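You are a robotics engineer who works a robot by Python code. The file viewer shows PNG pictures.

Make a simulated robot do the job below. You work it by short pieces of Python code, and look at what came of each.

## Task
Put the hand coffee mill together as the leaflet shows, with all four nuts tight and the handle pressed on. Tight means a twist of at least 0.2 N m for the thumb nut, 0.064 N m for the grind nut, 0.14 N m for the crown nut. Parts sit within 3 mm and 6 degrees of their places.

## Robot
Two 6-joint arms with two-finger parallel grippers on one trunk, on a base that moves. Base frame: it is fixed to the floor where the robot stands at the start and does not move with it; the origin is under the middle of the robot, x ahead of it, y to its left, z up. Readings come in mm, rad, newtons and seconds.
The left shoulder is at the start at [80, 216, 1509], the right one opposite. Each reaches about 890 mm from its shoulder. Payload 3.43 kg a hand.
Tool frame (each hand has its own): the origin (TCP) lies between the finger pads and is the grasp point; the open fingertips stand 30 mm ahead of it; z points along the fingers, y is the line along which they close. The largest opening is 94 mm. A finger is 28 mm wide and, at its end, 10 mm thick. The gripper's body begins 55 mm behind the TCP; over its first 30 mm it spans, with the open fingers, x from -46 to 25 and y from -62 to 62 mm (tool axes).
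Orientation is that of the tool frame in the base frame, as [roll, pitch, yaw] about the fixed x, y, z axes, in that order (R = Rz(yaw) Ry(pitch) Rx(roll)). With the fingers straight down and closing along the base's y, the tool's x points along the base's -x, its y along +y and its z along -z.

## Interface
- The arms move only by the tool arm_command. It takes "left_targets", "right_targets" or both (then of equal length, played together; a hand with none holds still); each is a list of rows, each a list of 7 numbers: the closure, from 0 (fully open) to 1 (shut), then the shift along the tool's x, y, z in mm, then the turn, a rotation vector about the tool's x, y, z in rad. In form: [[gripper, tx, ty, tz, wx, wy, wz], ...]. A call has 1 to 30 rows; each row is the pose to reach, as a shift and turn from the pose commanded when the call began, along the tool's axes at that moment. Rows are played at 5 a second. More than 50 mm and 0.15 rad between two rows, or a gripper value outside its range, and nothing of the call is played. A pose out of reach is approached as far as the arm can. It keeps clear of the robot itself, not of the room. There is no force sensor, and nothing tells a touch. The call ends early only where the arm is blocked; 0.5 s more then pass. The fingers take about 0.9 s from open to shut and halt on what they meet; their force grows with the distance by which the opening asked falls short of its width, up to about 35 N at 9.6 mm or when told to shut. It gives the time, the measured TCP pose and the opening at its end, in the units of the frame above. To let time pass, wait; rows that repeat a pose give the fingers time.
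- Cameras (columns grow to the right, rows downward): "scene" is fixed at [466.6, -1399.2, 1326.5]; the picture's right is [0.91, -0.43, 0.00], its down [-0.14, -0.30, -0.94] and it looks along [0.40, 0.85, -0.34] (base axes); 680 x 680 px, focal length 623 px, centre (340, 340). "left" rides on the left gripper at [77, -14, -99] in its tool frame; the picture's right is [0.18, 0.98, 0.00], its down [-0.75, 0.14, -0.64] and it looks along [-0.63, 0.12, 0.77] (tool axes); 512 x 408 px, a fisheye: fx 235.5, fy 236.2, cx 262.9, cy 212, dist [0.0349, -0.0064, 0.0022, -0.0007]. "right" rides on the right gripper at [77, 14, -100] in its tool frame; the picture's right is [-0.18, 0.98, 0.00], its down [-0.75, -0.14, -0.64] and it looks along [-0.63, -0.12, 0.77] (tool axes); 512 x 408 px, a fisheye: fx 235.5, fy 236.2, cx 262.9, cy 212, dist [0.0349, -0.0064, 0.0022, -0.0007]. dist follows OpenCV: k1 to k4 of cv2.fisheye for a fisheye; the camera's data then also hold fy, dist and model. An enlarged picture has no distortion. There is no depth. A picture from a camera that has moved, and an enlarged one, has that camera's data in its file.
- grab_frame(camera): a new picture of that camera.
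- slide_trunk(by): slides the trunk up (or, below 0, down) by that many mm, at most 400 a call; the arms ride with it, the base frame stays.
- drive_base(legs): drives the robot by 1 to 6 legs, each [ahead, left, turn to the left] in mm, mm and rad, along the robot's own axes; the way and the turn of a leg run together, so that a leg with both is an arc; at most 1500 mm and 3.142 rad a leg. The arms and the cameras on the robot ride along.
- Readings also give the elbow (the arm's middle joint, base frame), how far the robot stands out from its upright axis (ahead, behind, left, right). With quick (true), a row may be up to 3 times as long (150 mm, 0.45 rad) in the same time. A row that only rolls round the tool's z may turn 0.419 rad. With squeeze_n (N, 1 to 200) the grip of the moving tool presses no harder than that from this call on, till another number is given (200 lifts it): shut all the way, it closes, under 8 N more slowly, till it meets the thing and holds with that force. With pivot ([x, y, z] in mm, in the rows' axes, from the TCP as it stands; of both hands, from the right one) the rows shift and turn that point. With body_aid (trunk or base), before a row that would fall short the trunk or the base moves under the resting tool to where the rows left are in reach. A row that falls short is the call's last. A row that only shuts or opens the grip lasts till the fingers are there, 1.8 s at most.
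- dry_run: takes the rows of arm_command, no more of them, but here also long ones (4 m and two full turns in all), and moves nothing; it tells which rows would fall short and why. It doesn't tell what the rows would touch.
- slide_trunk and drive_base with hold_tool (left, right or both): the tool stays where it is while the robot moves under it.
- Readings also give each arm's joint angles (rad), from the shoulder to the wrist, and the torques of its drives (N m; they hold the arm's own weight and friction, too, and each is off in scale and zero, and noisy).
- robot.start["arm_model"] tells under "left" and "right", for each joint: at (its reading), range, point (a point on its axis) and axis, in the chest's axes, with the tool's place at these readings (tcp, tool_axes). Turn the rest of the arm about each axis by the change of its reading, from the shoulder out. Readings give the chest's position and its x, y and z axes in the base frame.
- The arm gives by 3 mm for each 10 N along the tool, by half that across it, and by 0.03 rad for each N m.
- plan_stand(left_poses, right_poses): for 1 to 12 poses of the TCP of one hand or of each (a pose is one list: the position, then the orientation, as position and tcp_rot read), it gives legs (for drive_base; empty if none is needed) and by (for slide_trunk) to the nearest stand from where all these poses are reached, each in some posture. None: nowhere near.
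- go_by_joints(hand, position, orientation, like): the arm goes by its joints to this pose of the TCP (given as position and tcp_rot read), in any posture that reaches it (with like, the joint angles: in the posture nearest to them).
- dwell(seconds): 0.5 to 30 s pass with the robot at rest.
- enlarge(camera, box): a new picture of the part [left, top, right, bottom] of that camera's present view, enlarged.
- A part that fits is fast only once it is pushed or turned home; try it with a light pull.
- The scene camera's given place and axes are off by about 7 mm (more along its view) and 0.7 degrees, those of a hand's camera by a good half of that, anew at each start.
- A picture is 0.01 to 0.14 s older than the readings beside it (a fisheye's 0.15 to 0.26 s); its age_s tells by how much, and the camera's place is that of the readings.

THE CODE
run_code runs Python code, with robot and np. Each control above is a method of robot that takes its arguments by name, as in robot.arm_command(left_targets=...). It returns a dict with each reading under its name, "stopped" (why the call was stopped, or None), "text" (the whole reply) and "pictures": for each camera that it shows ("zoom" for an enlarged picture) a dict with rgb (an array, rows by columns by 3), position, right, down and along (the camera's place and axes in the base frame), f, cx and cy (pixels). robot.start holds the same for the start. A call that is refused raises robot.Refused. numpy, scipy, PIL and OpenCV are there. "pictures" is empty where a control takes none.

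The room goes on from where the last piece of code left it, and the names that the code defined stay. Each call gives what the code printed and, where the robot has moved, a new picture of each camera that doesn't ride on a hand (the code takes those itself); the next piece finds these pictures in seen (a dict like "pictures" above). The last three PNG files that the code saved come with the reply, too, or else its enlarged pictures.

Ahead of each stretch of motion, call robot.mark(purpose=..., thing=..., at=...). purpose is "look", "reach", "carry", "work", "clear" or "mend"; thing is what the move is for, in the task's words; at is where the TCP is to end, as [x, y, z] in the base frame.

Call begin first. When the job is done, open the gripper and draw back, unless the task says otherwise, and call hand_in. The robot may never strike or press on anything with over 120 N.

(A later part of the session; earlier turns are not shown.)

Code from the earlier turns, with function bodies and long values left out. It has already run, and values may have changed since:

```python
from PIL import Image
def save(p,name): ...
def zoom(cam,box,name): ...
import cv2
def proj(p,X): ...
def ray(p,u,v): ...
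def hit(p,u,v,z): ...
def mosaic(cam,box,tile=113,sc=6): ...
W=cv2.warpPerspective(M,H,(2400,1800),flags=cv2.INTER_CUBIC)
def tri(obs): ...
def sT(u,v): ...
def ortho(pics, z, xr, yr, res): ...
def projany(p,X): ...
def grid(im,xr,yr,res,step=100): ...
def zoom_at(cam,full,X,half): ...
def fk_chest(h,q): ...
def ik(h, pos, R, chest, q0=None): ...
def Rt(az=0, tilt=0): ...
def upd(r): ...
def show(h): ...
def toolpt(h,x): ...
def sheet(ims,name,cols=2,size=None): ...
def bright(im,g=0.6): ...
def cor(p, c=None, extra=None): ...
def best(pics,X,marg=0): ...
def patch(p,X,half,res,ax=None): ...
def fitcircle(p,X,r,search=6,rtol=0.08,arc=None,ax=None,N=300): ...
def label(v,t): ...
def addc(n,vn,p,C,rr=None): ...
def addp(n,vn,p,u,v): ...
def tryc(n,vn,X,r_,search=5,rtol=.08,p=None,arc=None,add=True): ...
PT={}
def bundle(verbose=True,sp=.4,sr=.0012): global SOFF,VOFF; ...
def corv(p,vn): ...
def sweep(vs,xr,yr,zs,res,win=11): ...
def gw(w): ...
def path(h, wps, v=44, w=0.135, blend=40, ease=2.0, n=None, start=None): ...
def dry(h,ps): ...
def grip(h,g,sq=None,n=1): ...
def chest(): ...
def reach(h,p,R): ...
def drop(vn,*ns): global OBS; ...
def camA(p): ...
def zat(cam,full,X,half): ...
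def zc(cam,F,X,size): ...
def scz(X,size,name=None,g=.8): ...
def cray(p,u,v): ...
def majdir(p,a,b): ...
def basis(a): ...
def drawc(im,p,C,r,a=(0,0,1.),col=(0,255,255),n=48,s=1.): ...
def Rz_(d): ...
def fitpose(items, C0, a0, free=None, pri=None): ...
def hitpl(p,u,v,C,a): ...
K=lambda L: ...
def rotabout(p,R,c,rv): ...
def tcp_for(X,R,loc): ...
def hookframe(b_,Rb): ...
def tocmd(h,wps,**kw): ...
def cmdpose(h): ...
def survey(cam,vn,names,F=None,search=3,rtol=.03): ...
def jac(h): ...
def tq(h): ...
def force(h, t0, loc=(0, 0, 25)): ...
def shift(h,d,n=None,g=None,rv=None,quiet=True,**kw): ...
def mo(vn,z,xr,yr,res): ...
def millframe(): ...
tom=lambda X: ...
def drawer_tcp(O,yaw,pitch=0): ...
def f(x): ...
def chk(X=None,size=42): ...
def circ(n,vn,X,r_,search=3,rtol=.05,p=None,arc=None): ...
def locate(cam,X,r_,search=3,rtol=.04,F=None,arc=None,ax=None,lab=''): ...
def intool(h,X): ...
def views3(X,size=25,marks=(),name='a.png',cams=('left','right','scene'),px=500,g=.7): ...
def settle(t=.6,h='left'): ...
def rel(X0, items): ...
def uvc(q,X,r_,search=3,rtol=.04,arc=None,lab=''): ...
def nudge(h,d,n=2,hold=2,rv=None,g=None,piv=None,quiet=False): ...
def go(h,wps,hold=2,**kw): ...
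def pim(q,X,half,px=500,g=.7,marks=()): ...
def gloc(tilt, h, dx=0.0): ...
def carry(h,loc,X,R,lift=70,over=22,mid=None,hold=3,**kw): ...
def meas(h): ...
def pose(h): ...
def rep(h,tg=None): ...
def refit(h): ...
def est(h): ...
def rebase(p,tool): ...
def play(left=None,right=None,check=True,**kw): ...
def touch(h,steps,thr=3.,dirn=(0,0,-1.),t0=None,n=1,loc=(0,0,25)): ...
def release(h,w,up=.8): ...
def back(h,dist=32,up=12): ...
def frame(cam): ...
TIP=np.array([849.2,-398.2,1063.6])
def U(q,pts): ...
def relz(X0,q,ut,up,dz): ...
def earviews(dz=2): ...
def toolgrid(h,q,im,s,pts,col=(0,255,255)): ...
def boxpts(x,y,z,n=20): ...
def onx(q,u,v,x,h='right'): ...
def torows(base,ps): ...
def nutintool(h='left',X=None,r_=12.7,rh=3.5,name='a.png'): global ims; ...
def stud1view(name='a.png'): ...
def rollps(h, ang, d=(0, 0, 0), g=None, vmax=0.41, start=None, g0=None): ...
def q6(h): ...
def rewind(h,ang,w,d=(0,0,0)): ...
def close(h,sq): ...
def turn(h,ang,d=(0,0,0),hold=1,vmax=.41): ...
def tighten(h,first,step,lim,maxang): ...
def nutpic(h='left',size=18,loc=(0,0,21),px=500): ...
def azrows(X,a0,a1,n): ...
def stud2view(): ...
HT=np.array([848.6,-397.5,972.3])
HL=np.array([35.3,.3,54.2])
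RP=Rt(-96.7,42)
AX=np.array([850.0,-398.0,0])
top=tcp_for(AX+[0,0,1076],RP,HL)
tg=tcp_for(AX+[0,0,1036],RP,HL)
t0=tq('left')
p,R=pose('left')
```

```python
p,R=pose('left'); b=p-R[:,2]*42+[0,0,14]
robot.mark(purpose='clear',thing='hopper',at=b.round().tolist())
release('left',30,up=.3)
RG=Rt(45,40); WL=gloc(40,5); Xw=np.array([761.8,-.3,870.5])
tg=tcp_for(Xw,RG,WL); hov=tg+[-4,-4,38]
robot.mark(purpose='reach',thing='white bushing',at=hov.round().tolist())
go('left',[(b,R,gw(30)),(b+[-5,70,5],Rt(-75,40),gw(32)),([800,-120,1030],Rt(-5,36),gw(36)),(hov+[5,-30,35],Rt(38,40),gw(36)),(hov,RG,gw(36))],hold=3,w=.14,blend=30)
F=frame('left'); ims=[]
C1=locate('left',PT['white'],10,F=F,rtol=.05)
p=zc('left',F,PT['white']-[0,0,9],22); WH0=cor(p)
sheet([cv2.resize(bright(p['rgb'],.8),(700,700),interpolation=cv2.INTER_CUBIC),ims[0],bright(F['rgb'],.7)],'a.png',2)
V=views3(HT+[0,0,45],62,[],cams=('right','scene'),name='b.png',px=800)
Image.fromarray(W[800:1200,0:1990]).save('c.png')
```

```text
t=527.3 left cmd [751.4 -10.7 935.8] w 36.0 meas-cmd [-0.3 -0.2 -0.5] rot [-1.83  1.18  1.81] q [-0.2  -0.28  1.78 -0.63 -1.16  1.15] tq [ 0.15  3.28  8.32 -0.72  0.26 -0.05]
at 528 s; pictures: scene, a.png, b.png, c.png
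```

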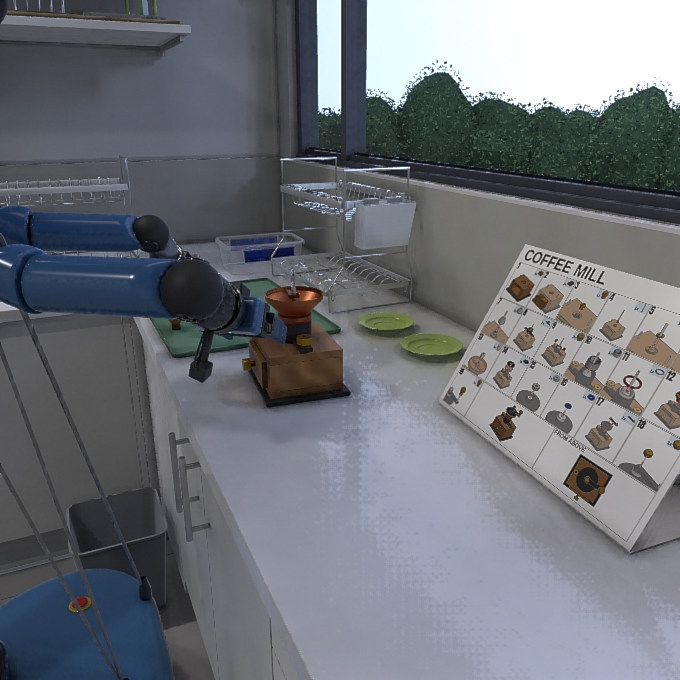

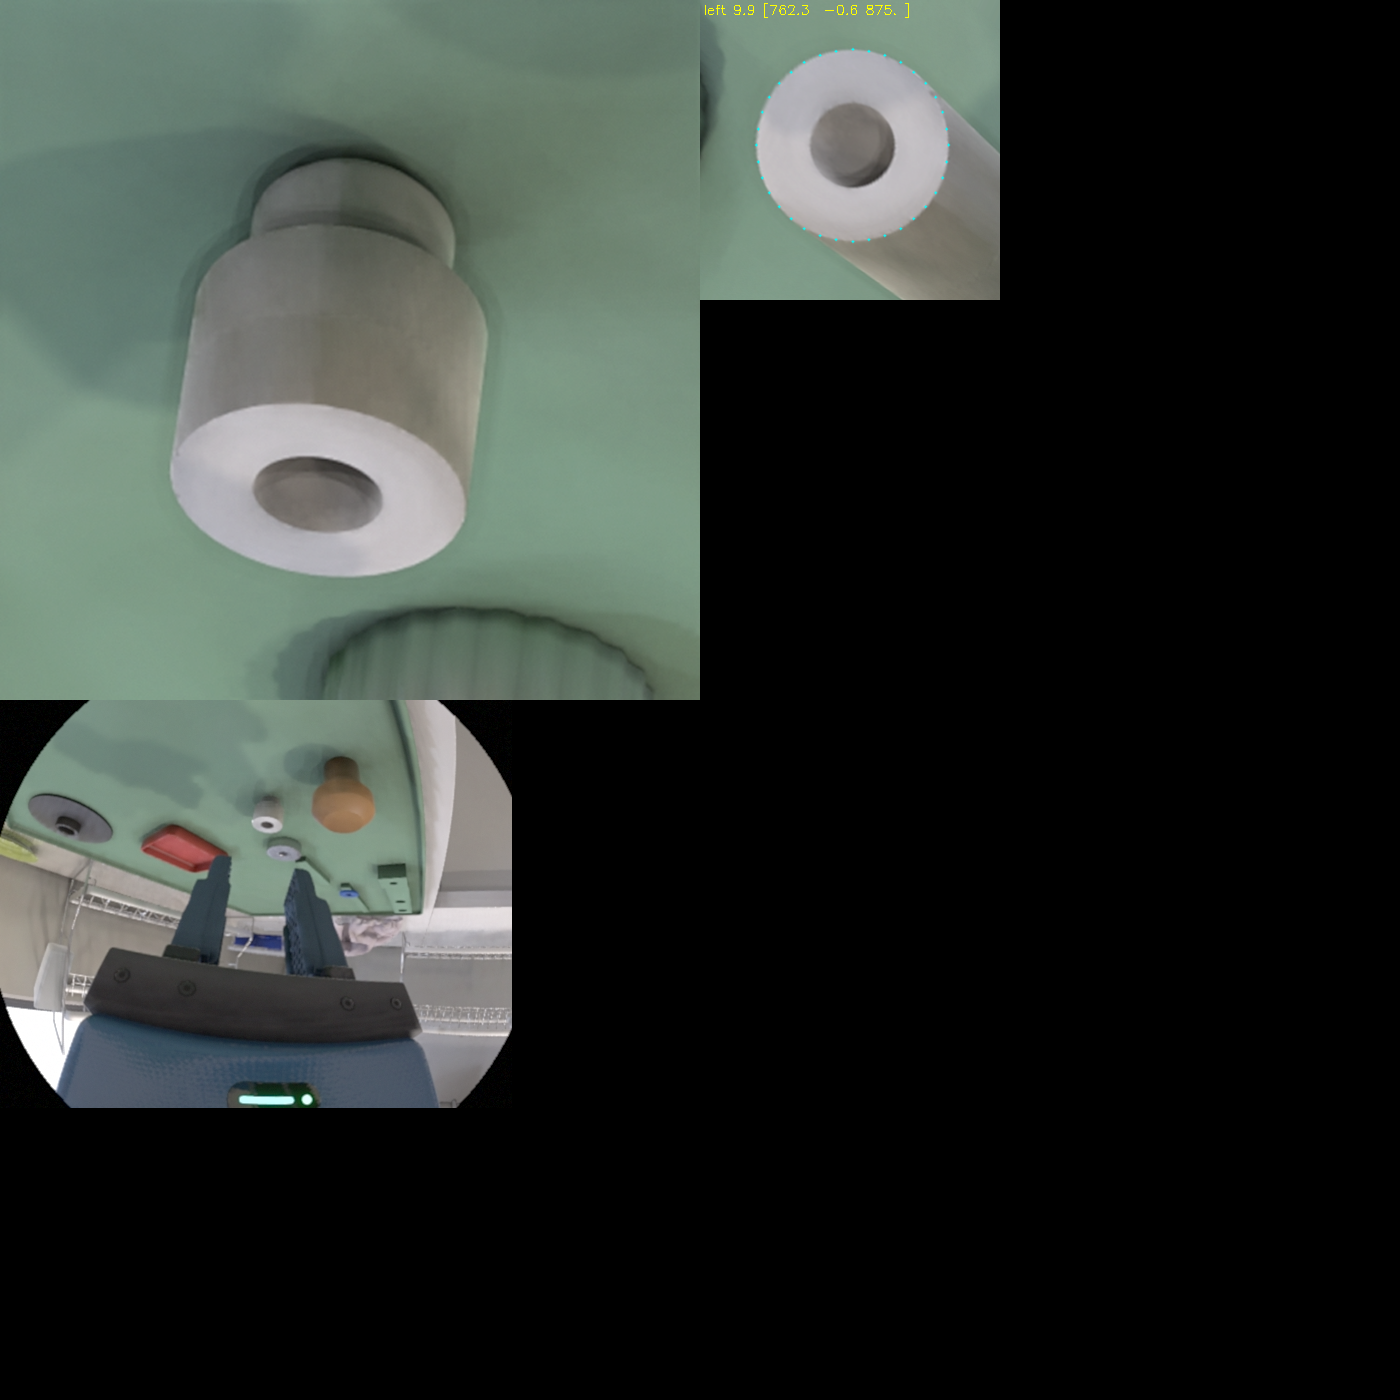

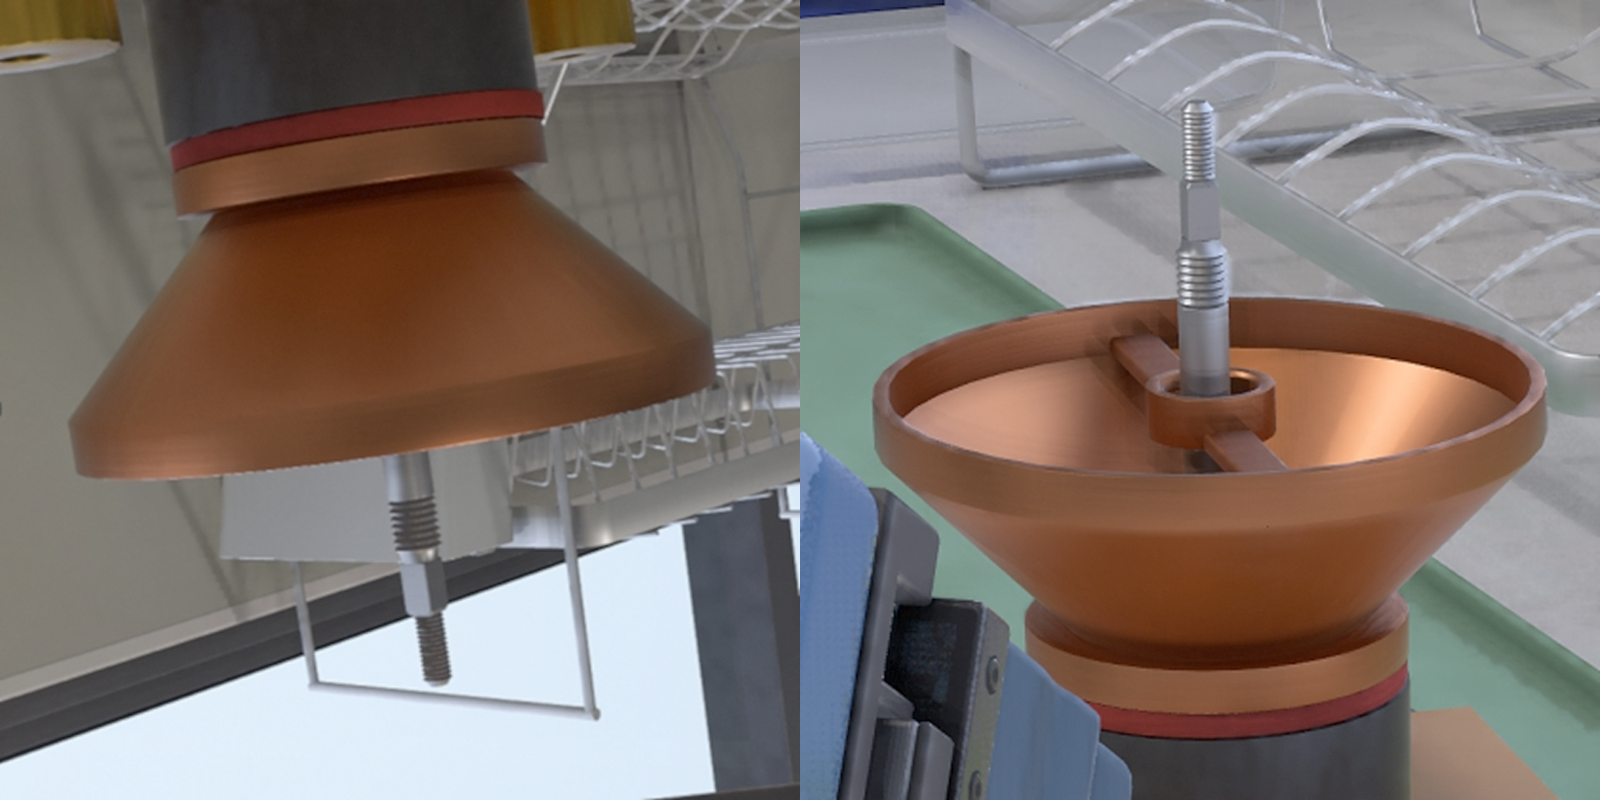

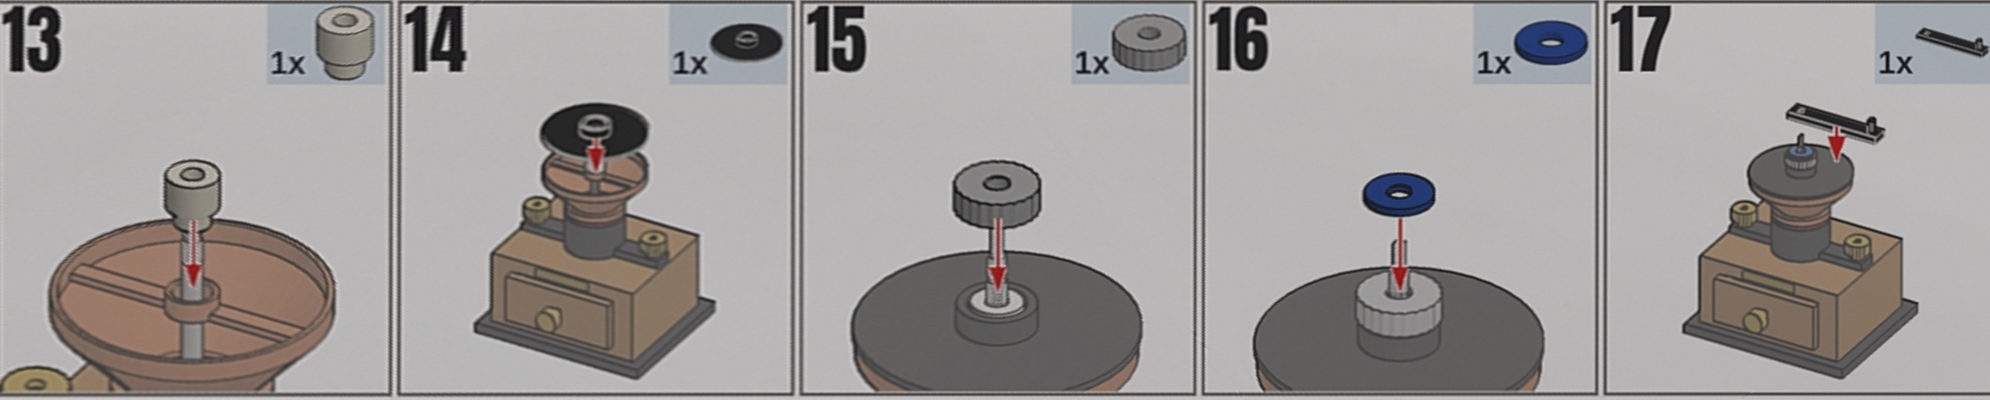

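```python
WL=gloc(40,6.5); Xw=np.array([762.2,-.6,870.7]); tg=tcp_for(Xw,RG,WL)
robot.mark(purpose='reach',thing='white bushing',at=tg.round().tolist())
go('left',[(tg+[-1,-1,15],RG,gw(33)),(tg,RG,gw(31))],v=22,hold=1)
close('left',20); settle(.5)
F=frame('left'); p=zc('left',F,Xw-[0,0,4],22); WH0=cor(p); im=cv2.resize(bright(p['rgb'],.8),(700,700),interpolation=cv2.INTER_CUBIC); s=700/p['rgb'].shape[0]
for z,r_ in[(875,10),(861,10),(853.7,7)]: drawc(im,WH0,[762.2,-.6,z],r_,s=s,n=40)
sheet([im],'b.png',1); WL=intool('left',[762.2,-.6,853.7]); print(WL)
RP=Rt(-16,40); TP=np.array([850.0,-398.6,1063.6])
robot.mark(purpose='carry',thing='white bushing',at=tcp_for(TP+[0,0,6],RP,WL).round().tolist())
carry('left',WL,TP+[0,0,6],RP,lift=70,over=14,mid=[800,-200,1090])
V=views3(TIP+[0,0,8],24,[],px=600)
```

```text
t=528.8 left cmd [755.61  -7.19 896.5 ] w 31.3 meas-cmd [-1.11  0.39  0.4 ] rot [-0.79 -2.02  0.53] q [-0.19 -0.24  1.63 -0.66 -1.06  1.22] tq [ 0.56  3.41  8.38 -0.66  0.25 -0.06]
t=531.2 left cmd [755.61  -7.19 896.5 ] w 18.6 meas-cmd [-2.21 -0.61  1.  ] rot [-0.41 -0.23  0.81] q [-0.19 -0.24  1.63 -0.66 -1.06  1.21] tq [ 0.43  3.31  8.16 -0.79  0.32  0.01]
[20.37 -0.   38.78]
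t=535.1 left cmd [ 841.04 -396.03 1112.4 ] w 18.6 meas-cmd [-0.74 -0.47 -2.  ] rot [ 2.4  -1.6  -4.03] q [-0.79  0.26  1.75 -0.33 -1.38  0.47] tq [ 0.63 12.73  8.54 -0.48  0.62  0.03]
at 536 s; pictures: scene, b.png, a.png
```

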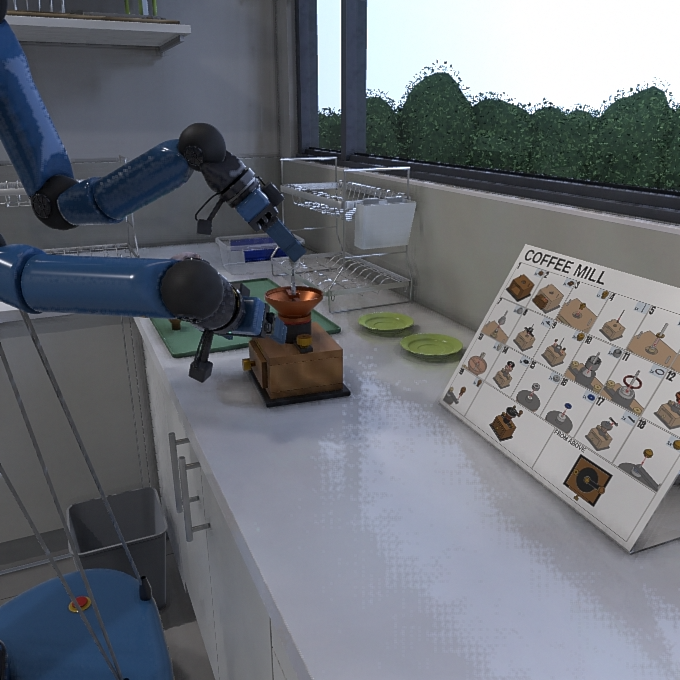

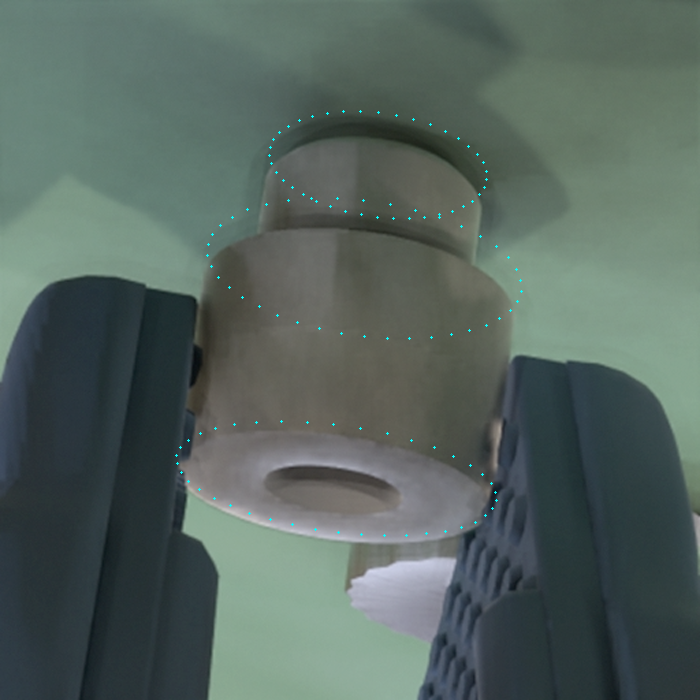

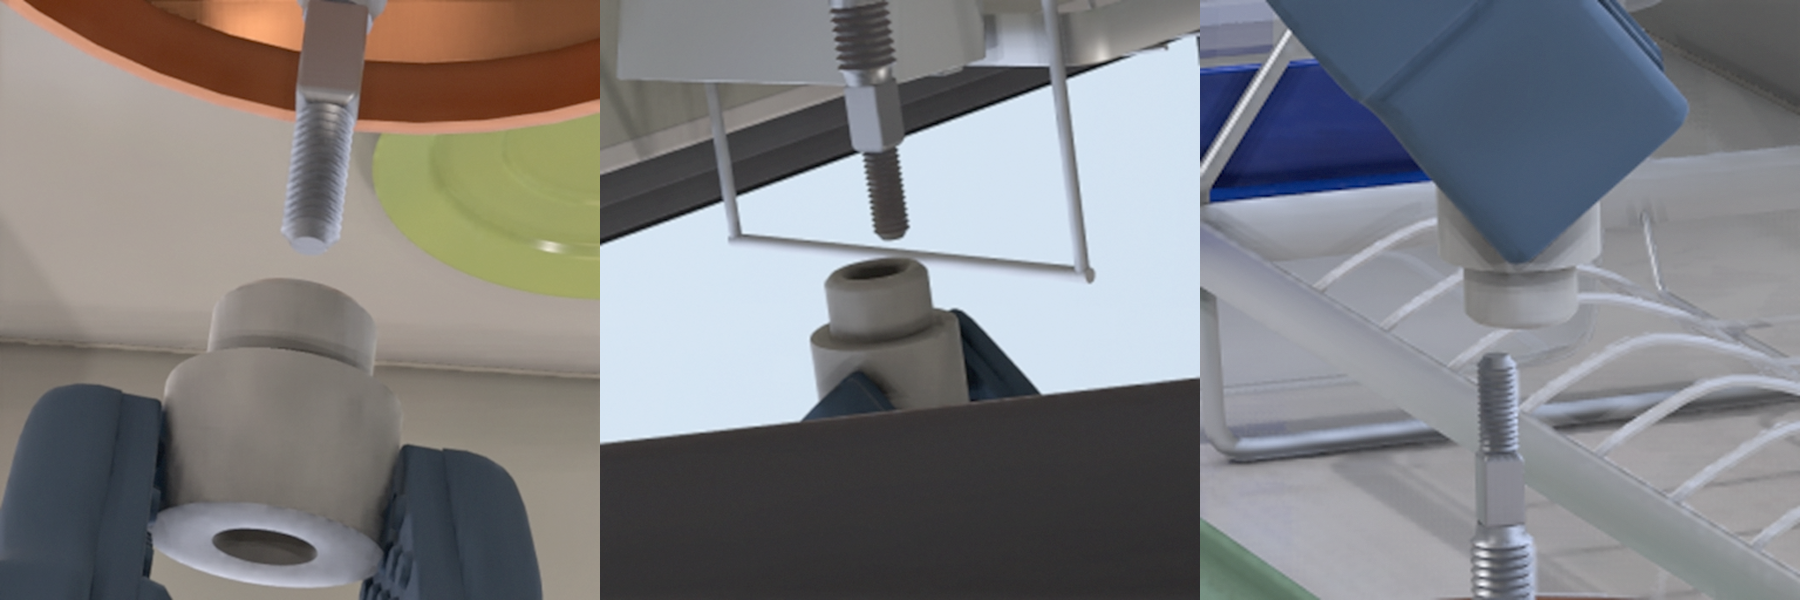

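```python
d_=rel(TIP,[(V['right'],(292,237),(274,269),0),(V['scene'],(295,355),(321,315),0),(V['left'],(310,245),(265,546),21.3)])
t0=tq('left'); p,R=pose('left'); c=np.array([-d_[0]*.85,-d_[1]*.85,0])
go('left',[(p+c+[0,0,-2.5],R),(p+c+[0,0,-14],R)],v=9,blend=2,hold=2); print(force('left',t0))
V=views3(TIP+[0,0,-8],24,[],px=600)
```

```text
offset [ 3.24 -0.96  4.57] res [0.23, 0.3, 0.14]
t=536.8 left cmd [ 838.28 -395.22 1098.4 ] w 18.6 meas-cmd [ 1.12 -1.28 -1.7 ] rot [ 2.4  -1.6  -2.03] q [-0.8   0.24  1.72 -0.34 -1.35  0.48] tq [ 0.59 12.12  8.51 -0.41  0.62 -0.01]
[-0.05  0.21  0.52]
at 537 s; pictures: scene, a.png
```

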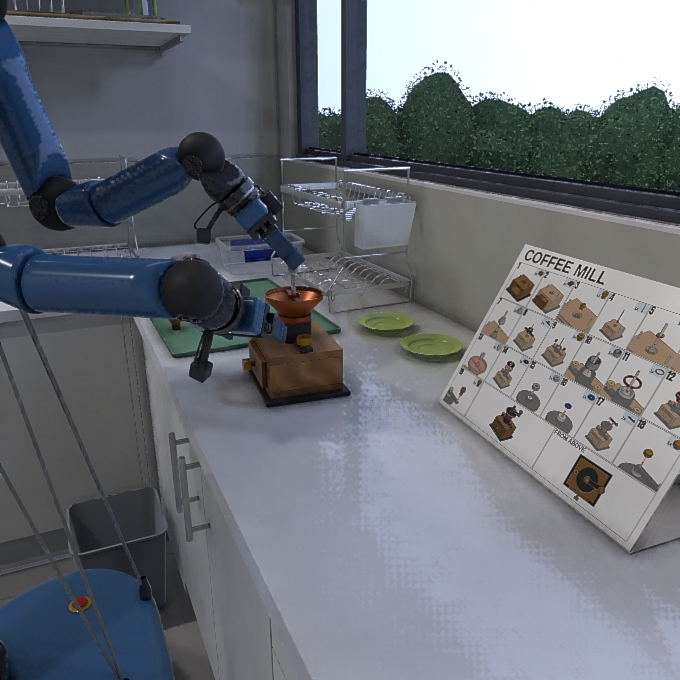

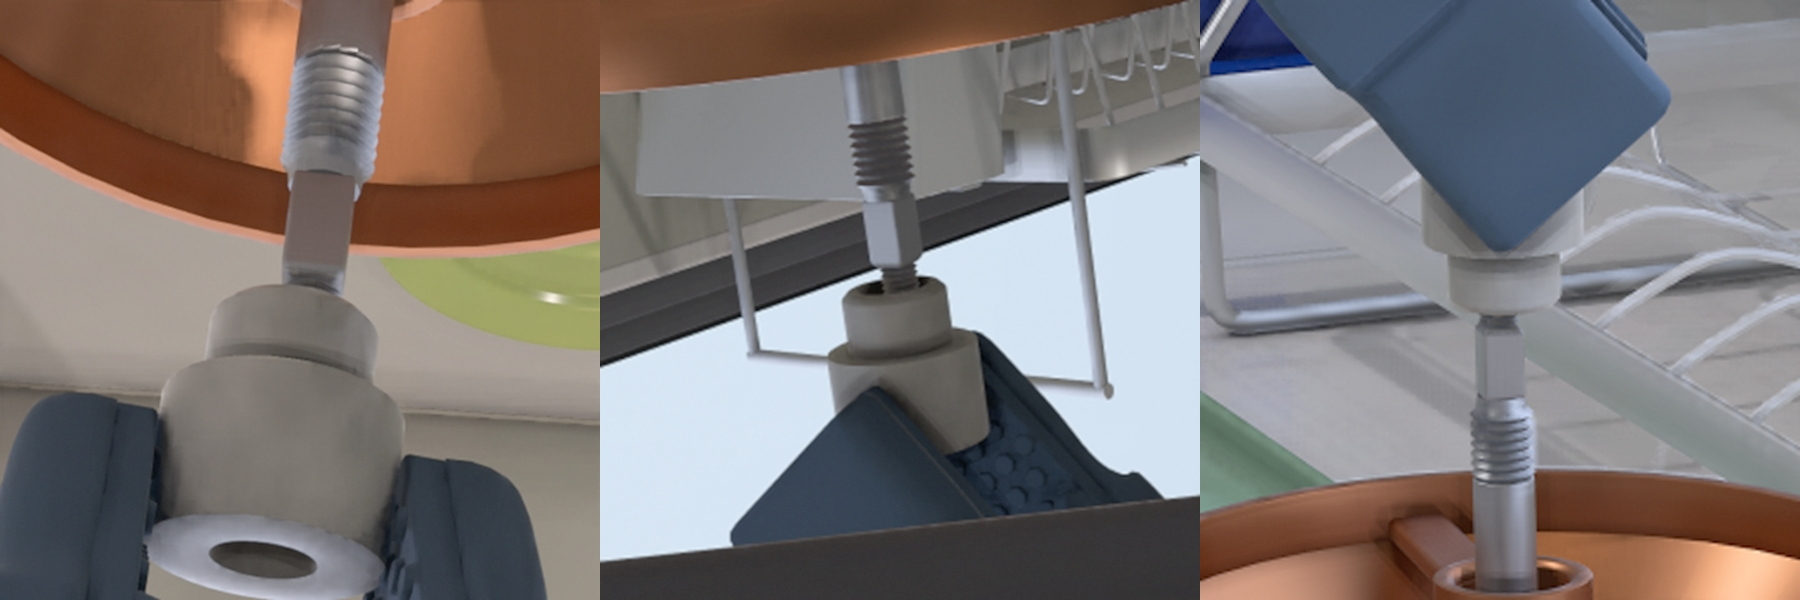

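```python
shift('left',[-.2,1.0,-2.5],n=1)
hitq=touch('left',[4,8,8,7],thr=3.5,t0=t0)
HB=np.array([849.3,-397.8,1021.])
V=views3(HB+[0,0,8],24,[],px=600)
```

```text
step 4 cmd [ 838.08 -394.22 1091.9 ] dev [ 0.52  0.02 -1.4 ] F [-0.84  0.68  1.16]
  step 8 cmd [ 838.08 -394.22 1083.9 ] dev [ 1.12 -0.68 -0.2 ] F [0.24 0.15 0.15]
  step 8 cmd [ 838.08 -394.22 1075.9 ] dev [ 0.92  0.12 -1.6 ] F [-1.09  0.92  1.58]
  step 7 cmd [ 838.08 -394.22 1068.9 ] dev [-1.68 -0.88 -2.1 ] F [-0.96  0.48  0.7 ]
at 542 s; pictures: scene, a.png
```

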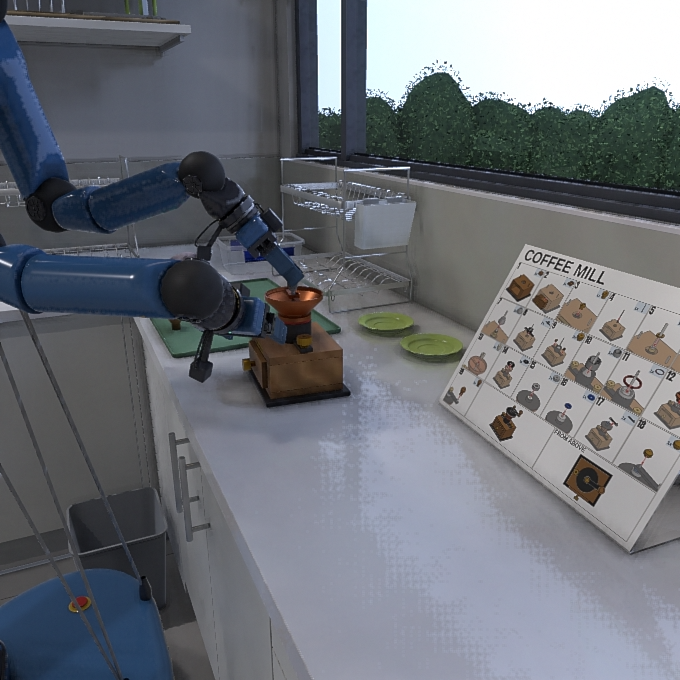

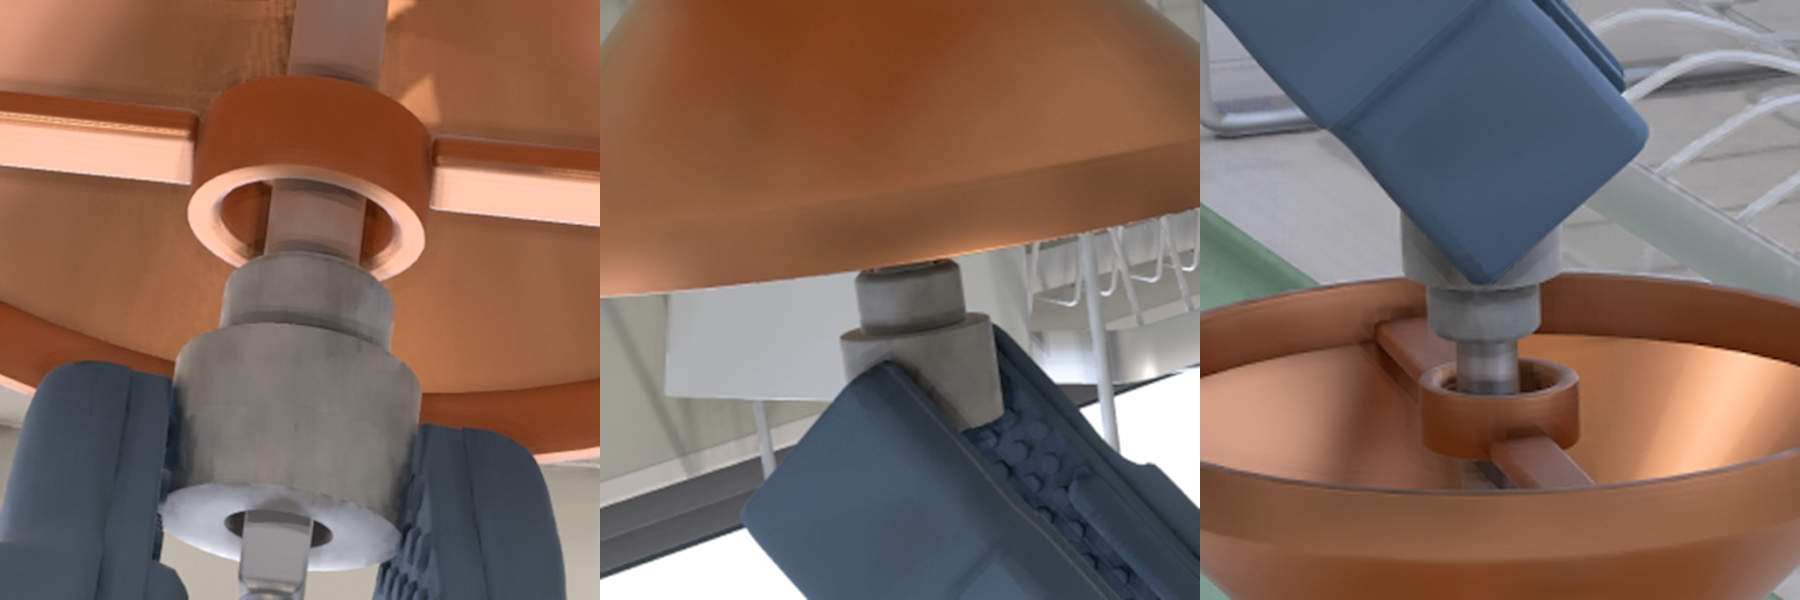

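```python
d_=rel(HB,[(V['scene'],(299,378),(284,327),0),(V['left'],(307,227),(310,291),0)])
shift('left',[1.1,-.9,-5],n=2)
hitq=touch('left',[3,4],thr=3.5,t0=t0)
V=views3(HB+[0,0,8],24,[],px=600)
```

```text
offset [-1.33  1.2   6.42] res [0.02, 0.02]
  step 3 cmd [ 839.18 -395.12 1060.9 ] dev [-1.38 -0.28  1.7 ] F [ 1.22 -0.93  1.23]
  step 4 cmd [ 839.18 -395.12 1056.9 ] dev [-1.48 -0.18  5.4 ] F [ 1.43 -1.35  7.73]
at 546 s; pictures: scene, a.png
```

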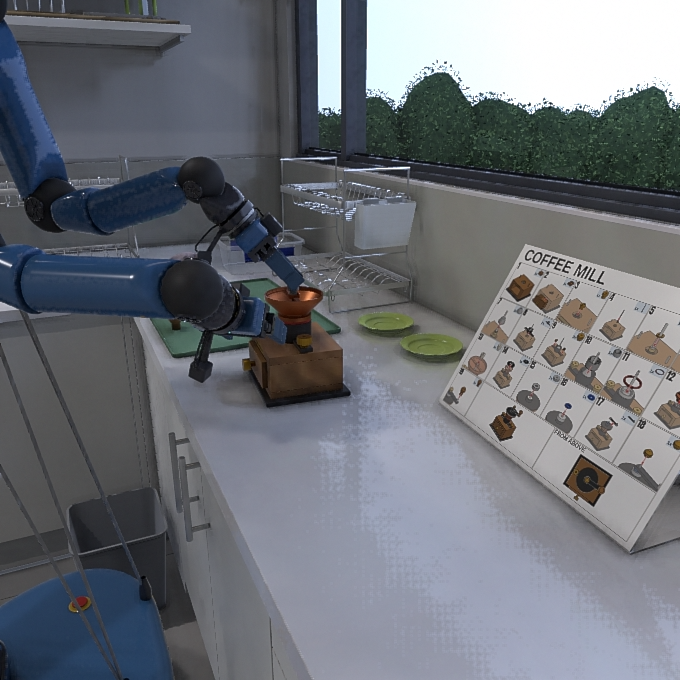

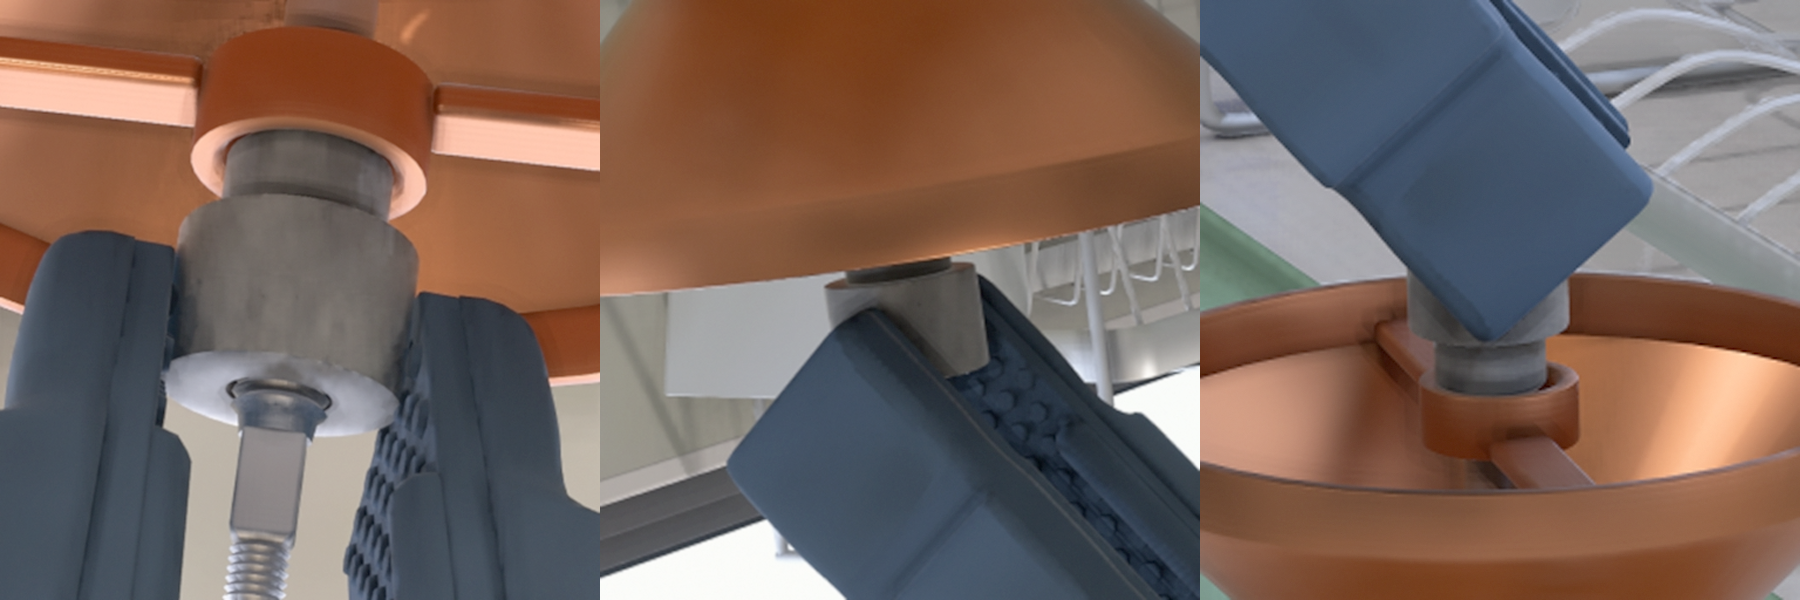

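```python
shift('left',[.6,-.2,5.5],n=2)
nudge('left',[.9,-.2,-.3],n=1,hold=1); print(force('left',t0))
V=views3(HB+[0,0,8],24,[],px=600,cams=('left','scene'))
```

```text
t=548.0 left cmd [ 840.68 -395.52 1062.1 ] w 18.6 meas-cmd [-0.28 -1.28 -0.6 ] rot [ 3.6  -2.98  0.26] q [-0.79  0.22  1.64 -0.34 -1.25  0.52] tq [ 0.78 12.34  8.46 -0.45  0.65  0.01]
[-0.51  0.23  0.66]
at 548 s; pictures: scene, a.png
```

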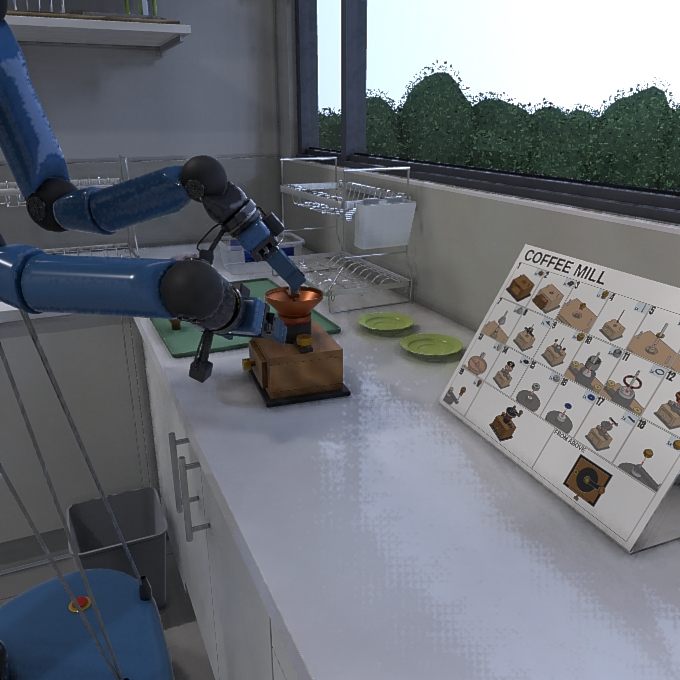

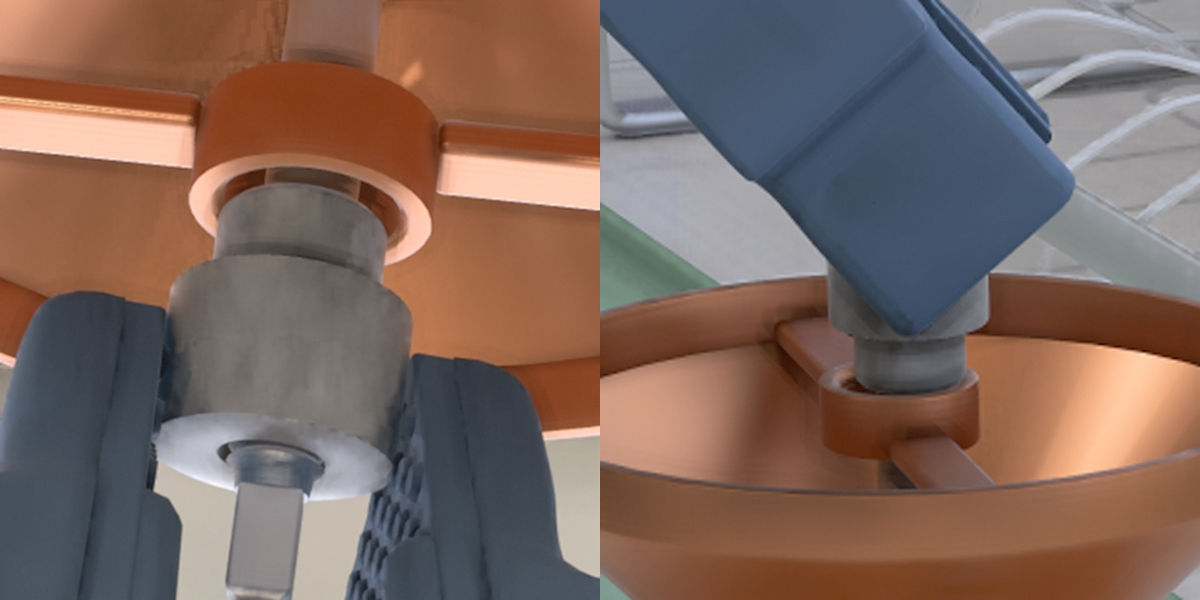

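```python
nudge('left',[-.6,.55,-1.8],n=1,hold=1); print(force('left',t0))
V=views3(HB+[0,0,8],24,[],px=600,cams=('left','scene'))
```

```text
t=548.9 left cmd [ 840.08 -394.97 1060.3 ] w 18.6 meas-cmd [-0.88 -0.23  0.1 ] rot [ 1.11 -3.31 -3.67] q [-0.79  0.22  1.64 -0.34 -1.24  0.52] tq [ 0.66 10.35  7.39 -0.55  0.36  0.03]
[-0.67 -0.43  2.77]
at 549 s; pictures: scene, a.png
```

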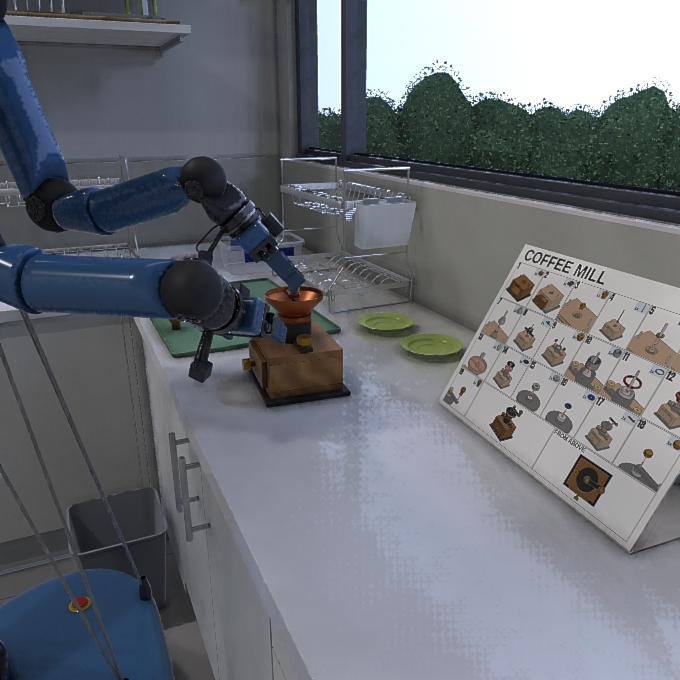

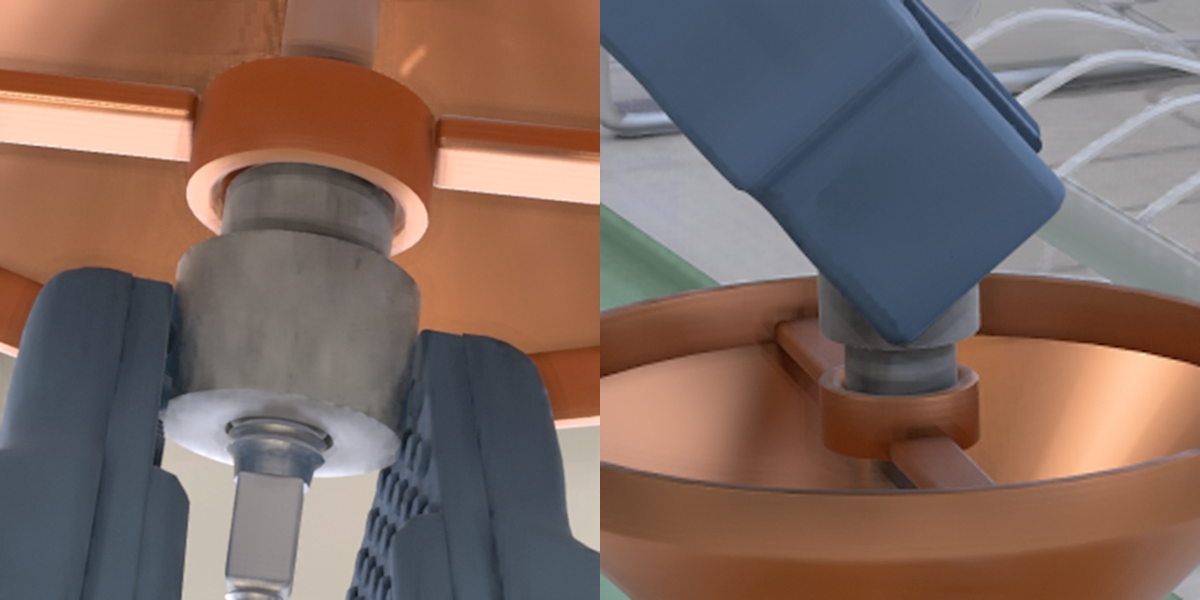

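```python
shift('left',[-.1,-.25,-1.5],n=1); print(force('left',t0),meas('left')[0])
hitq=touch('left',[2,2.5],thr=5,t0=t0)
V=views3(HB+[0,0,8],24,[],px=600,cams=('left','scene'))
```

```text
[-0.48 -2.02  0.47] [ 840.  -395.5 1058.4]
  step 2 cmd [ 839.98 -395.22 1056.8 ] dev [-0.08  0.12  0.2 ] F [-1.45 -0.02  1.5 ]
  step 2.5 cmd [ 839.98 -395.22 1054.3 ] dev [ 0.62 -0.18  0.5 ] F [-3.2  -0.04  2.03]
at 552 s; pictures: scene, a.png
```

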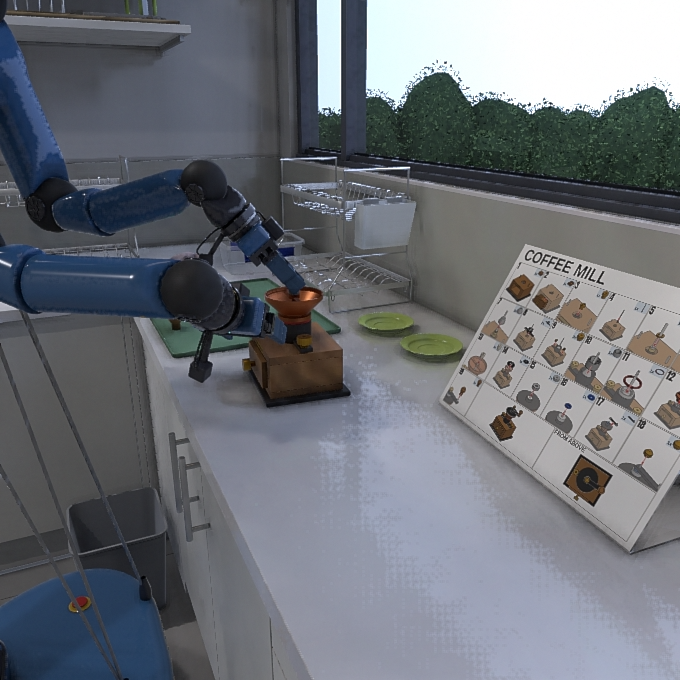

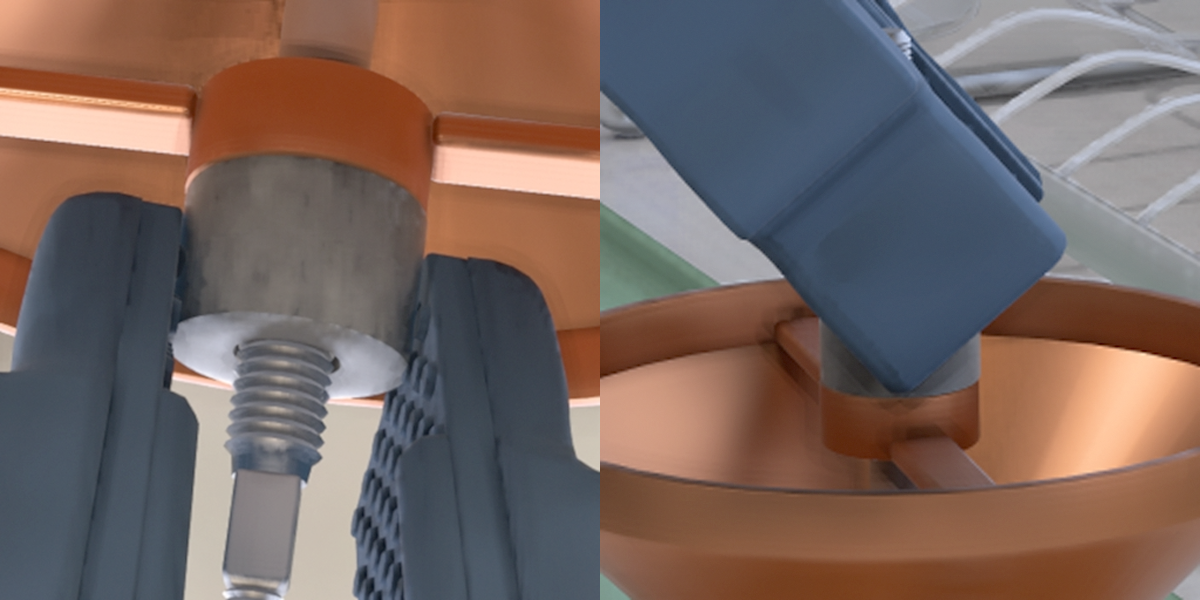

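```python
robot.mark(purpose='clear',thing='white bushing',at=back('left').round().tolist())
release('left',30,up=.3)
RG=Rt(-16,40); LL=gloc(40,4.5); Xl=np.array([952.,-102.6,862.2])
tg=tcp_for(Xl,RG,LL); hov=tg+[-6,2,38]
b=back('left',32,14); p,R=pose('left')
robot.mark(purpose='reach',thing='lid',at=hov.round().tolist())
go('left',[(b,R,gw(30)),(b+[0,75,8],R,gw(34)),(hov+[-20,-45,50],RG,gw(42)),(hov,RG,gw(42))],hold=3,blend=30)
F=frame('left'); ims=[]
C1=locate('left',PT['lid'],53.3,F=F,rtol=.02)
p=zc('left',F,PT['lid']+[0,0,5],24); LID0=cor(p); LID0['s']=700/p['rgb'].shape[0]
sheet([cv2.resize(bright(p['rgb'],.55),(700,700),interpolation=cv2.INTER_CUBIC),ims[0]],'a.png',2)
V=views3(HT+[0,0,45],62,[],cams=('right','scene'),name='b.png',px=800)
```

```text
t=556.4 left cmd [937.38 -98.13 928.  ] w 41.4 meas-cmd [ 0.22 -1.67 -0.8 ] rot [ 4.71  0.86 -0.75] q [-0.03  0.14  1.33  0.22 -0.8  -0.35] tq [ 0.05 10.15  8.73  0.05  0.65  0.  ]
at 557 s; pictures: scene, a.png, b.png
```

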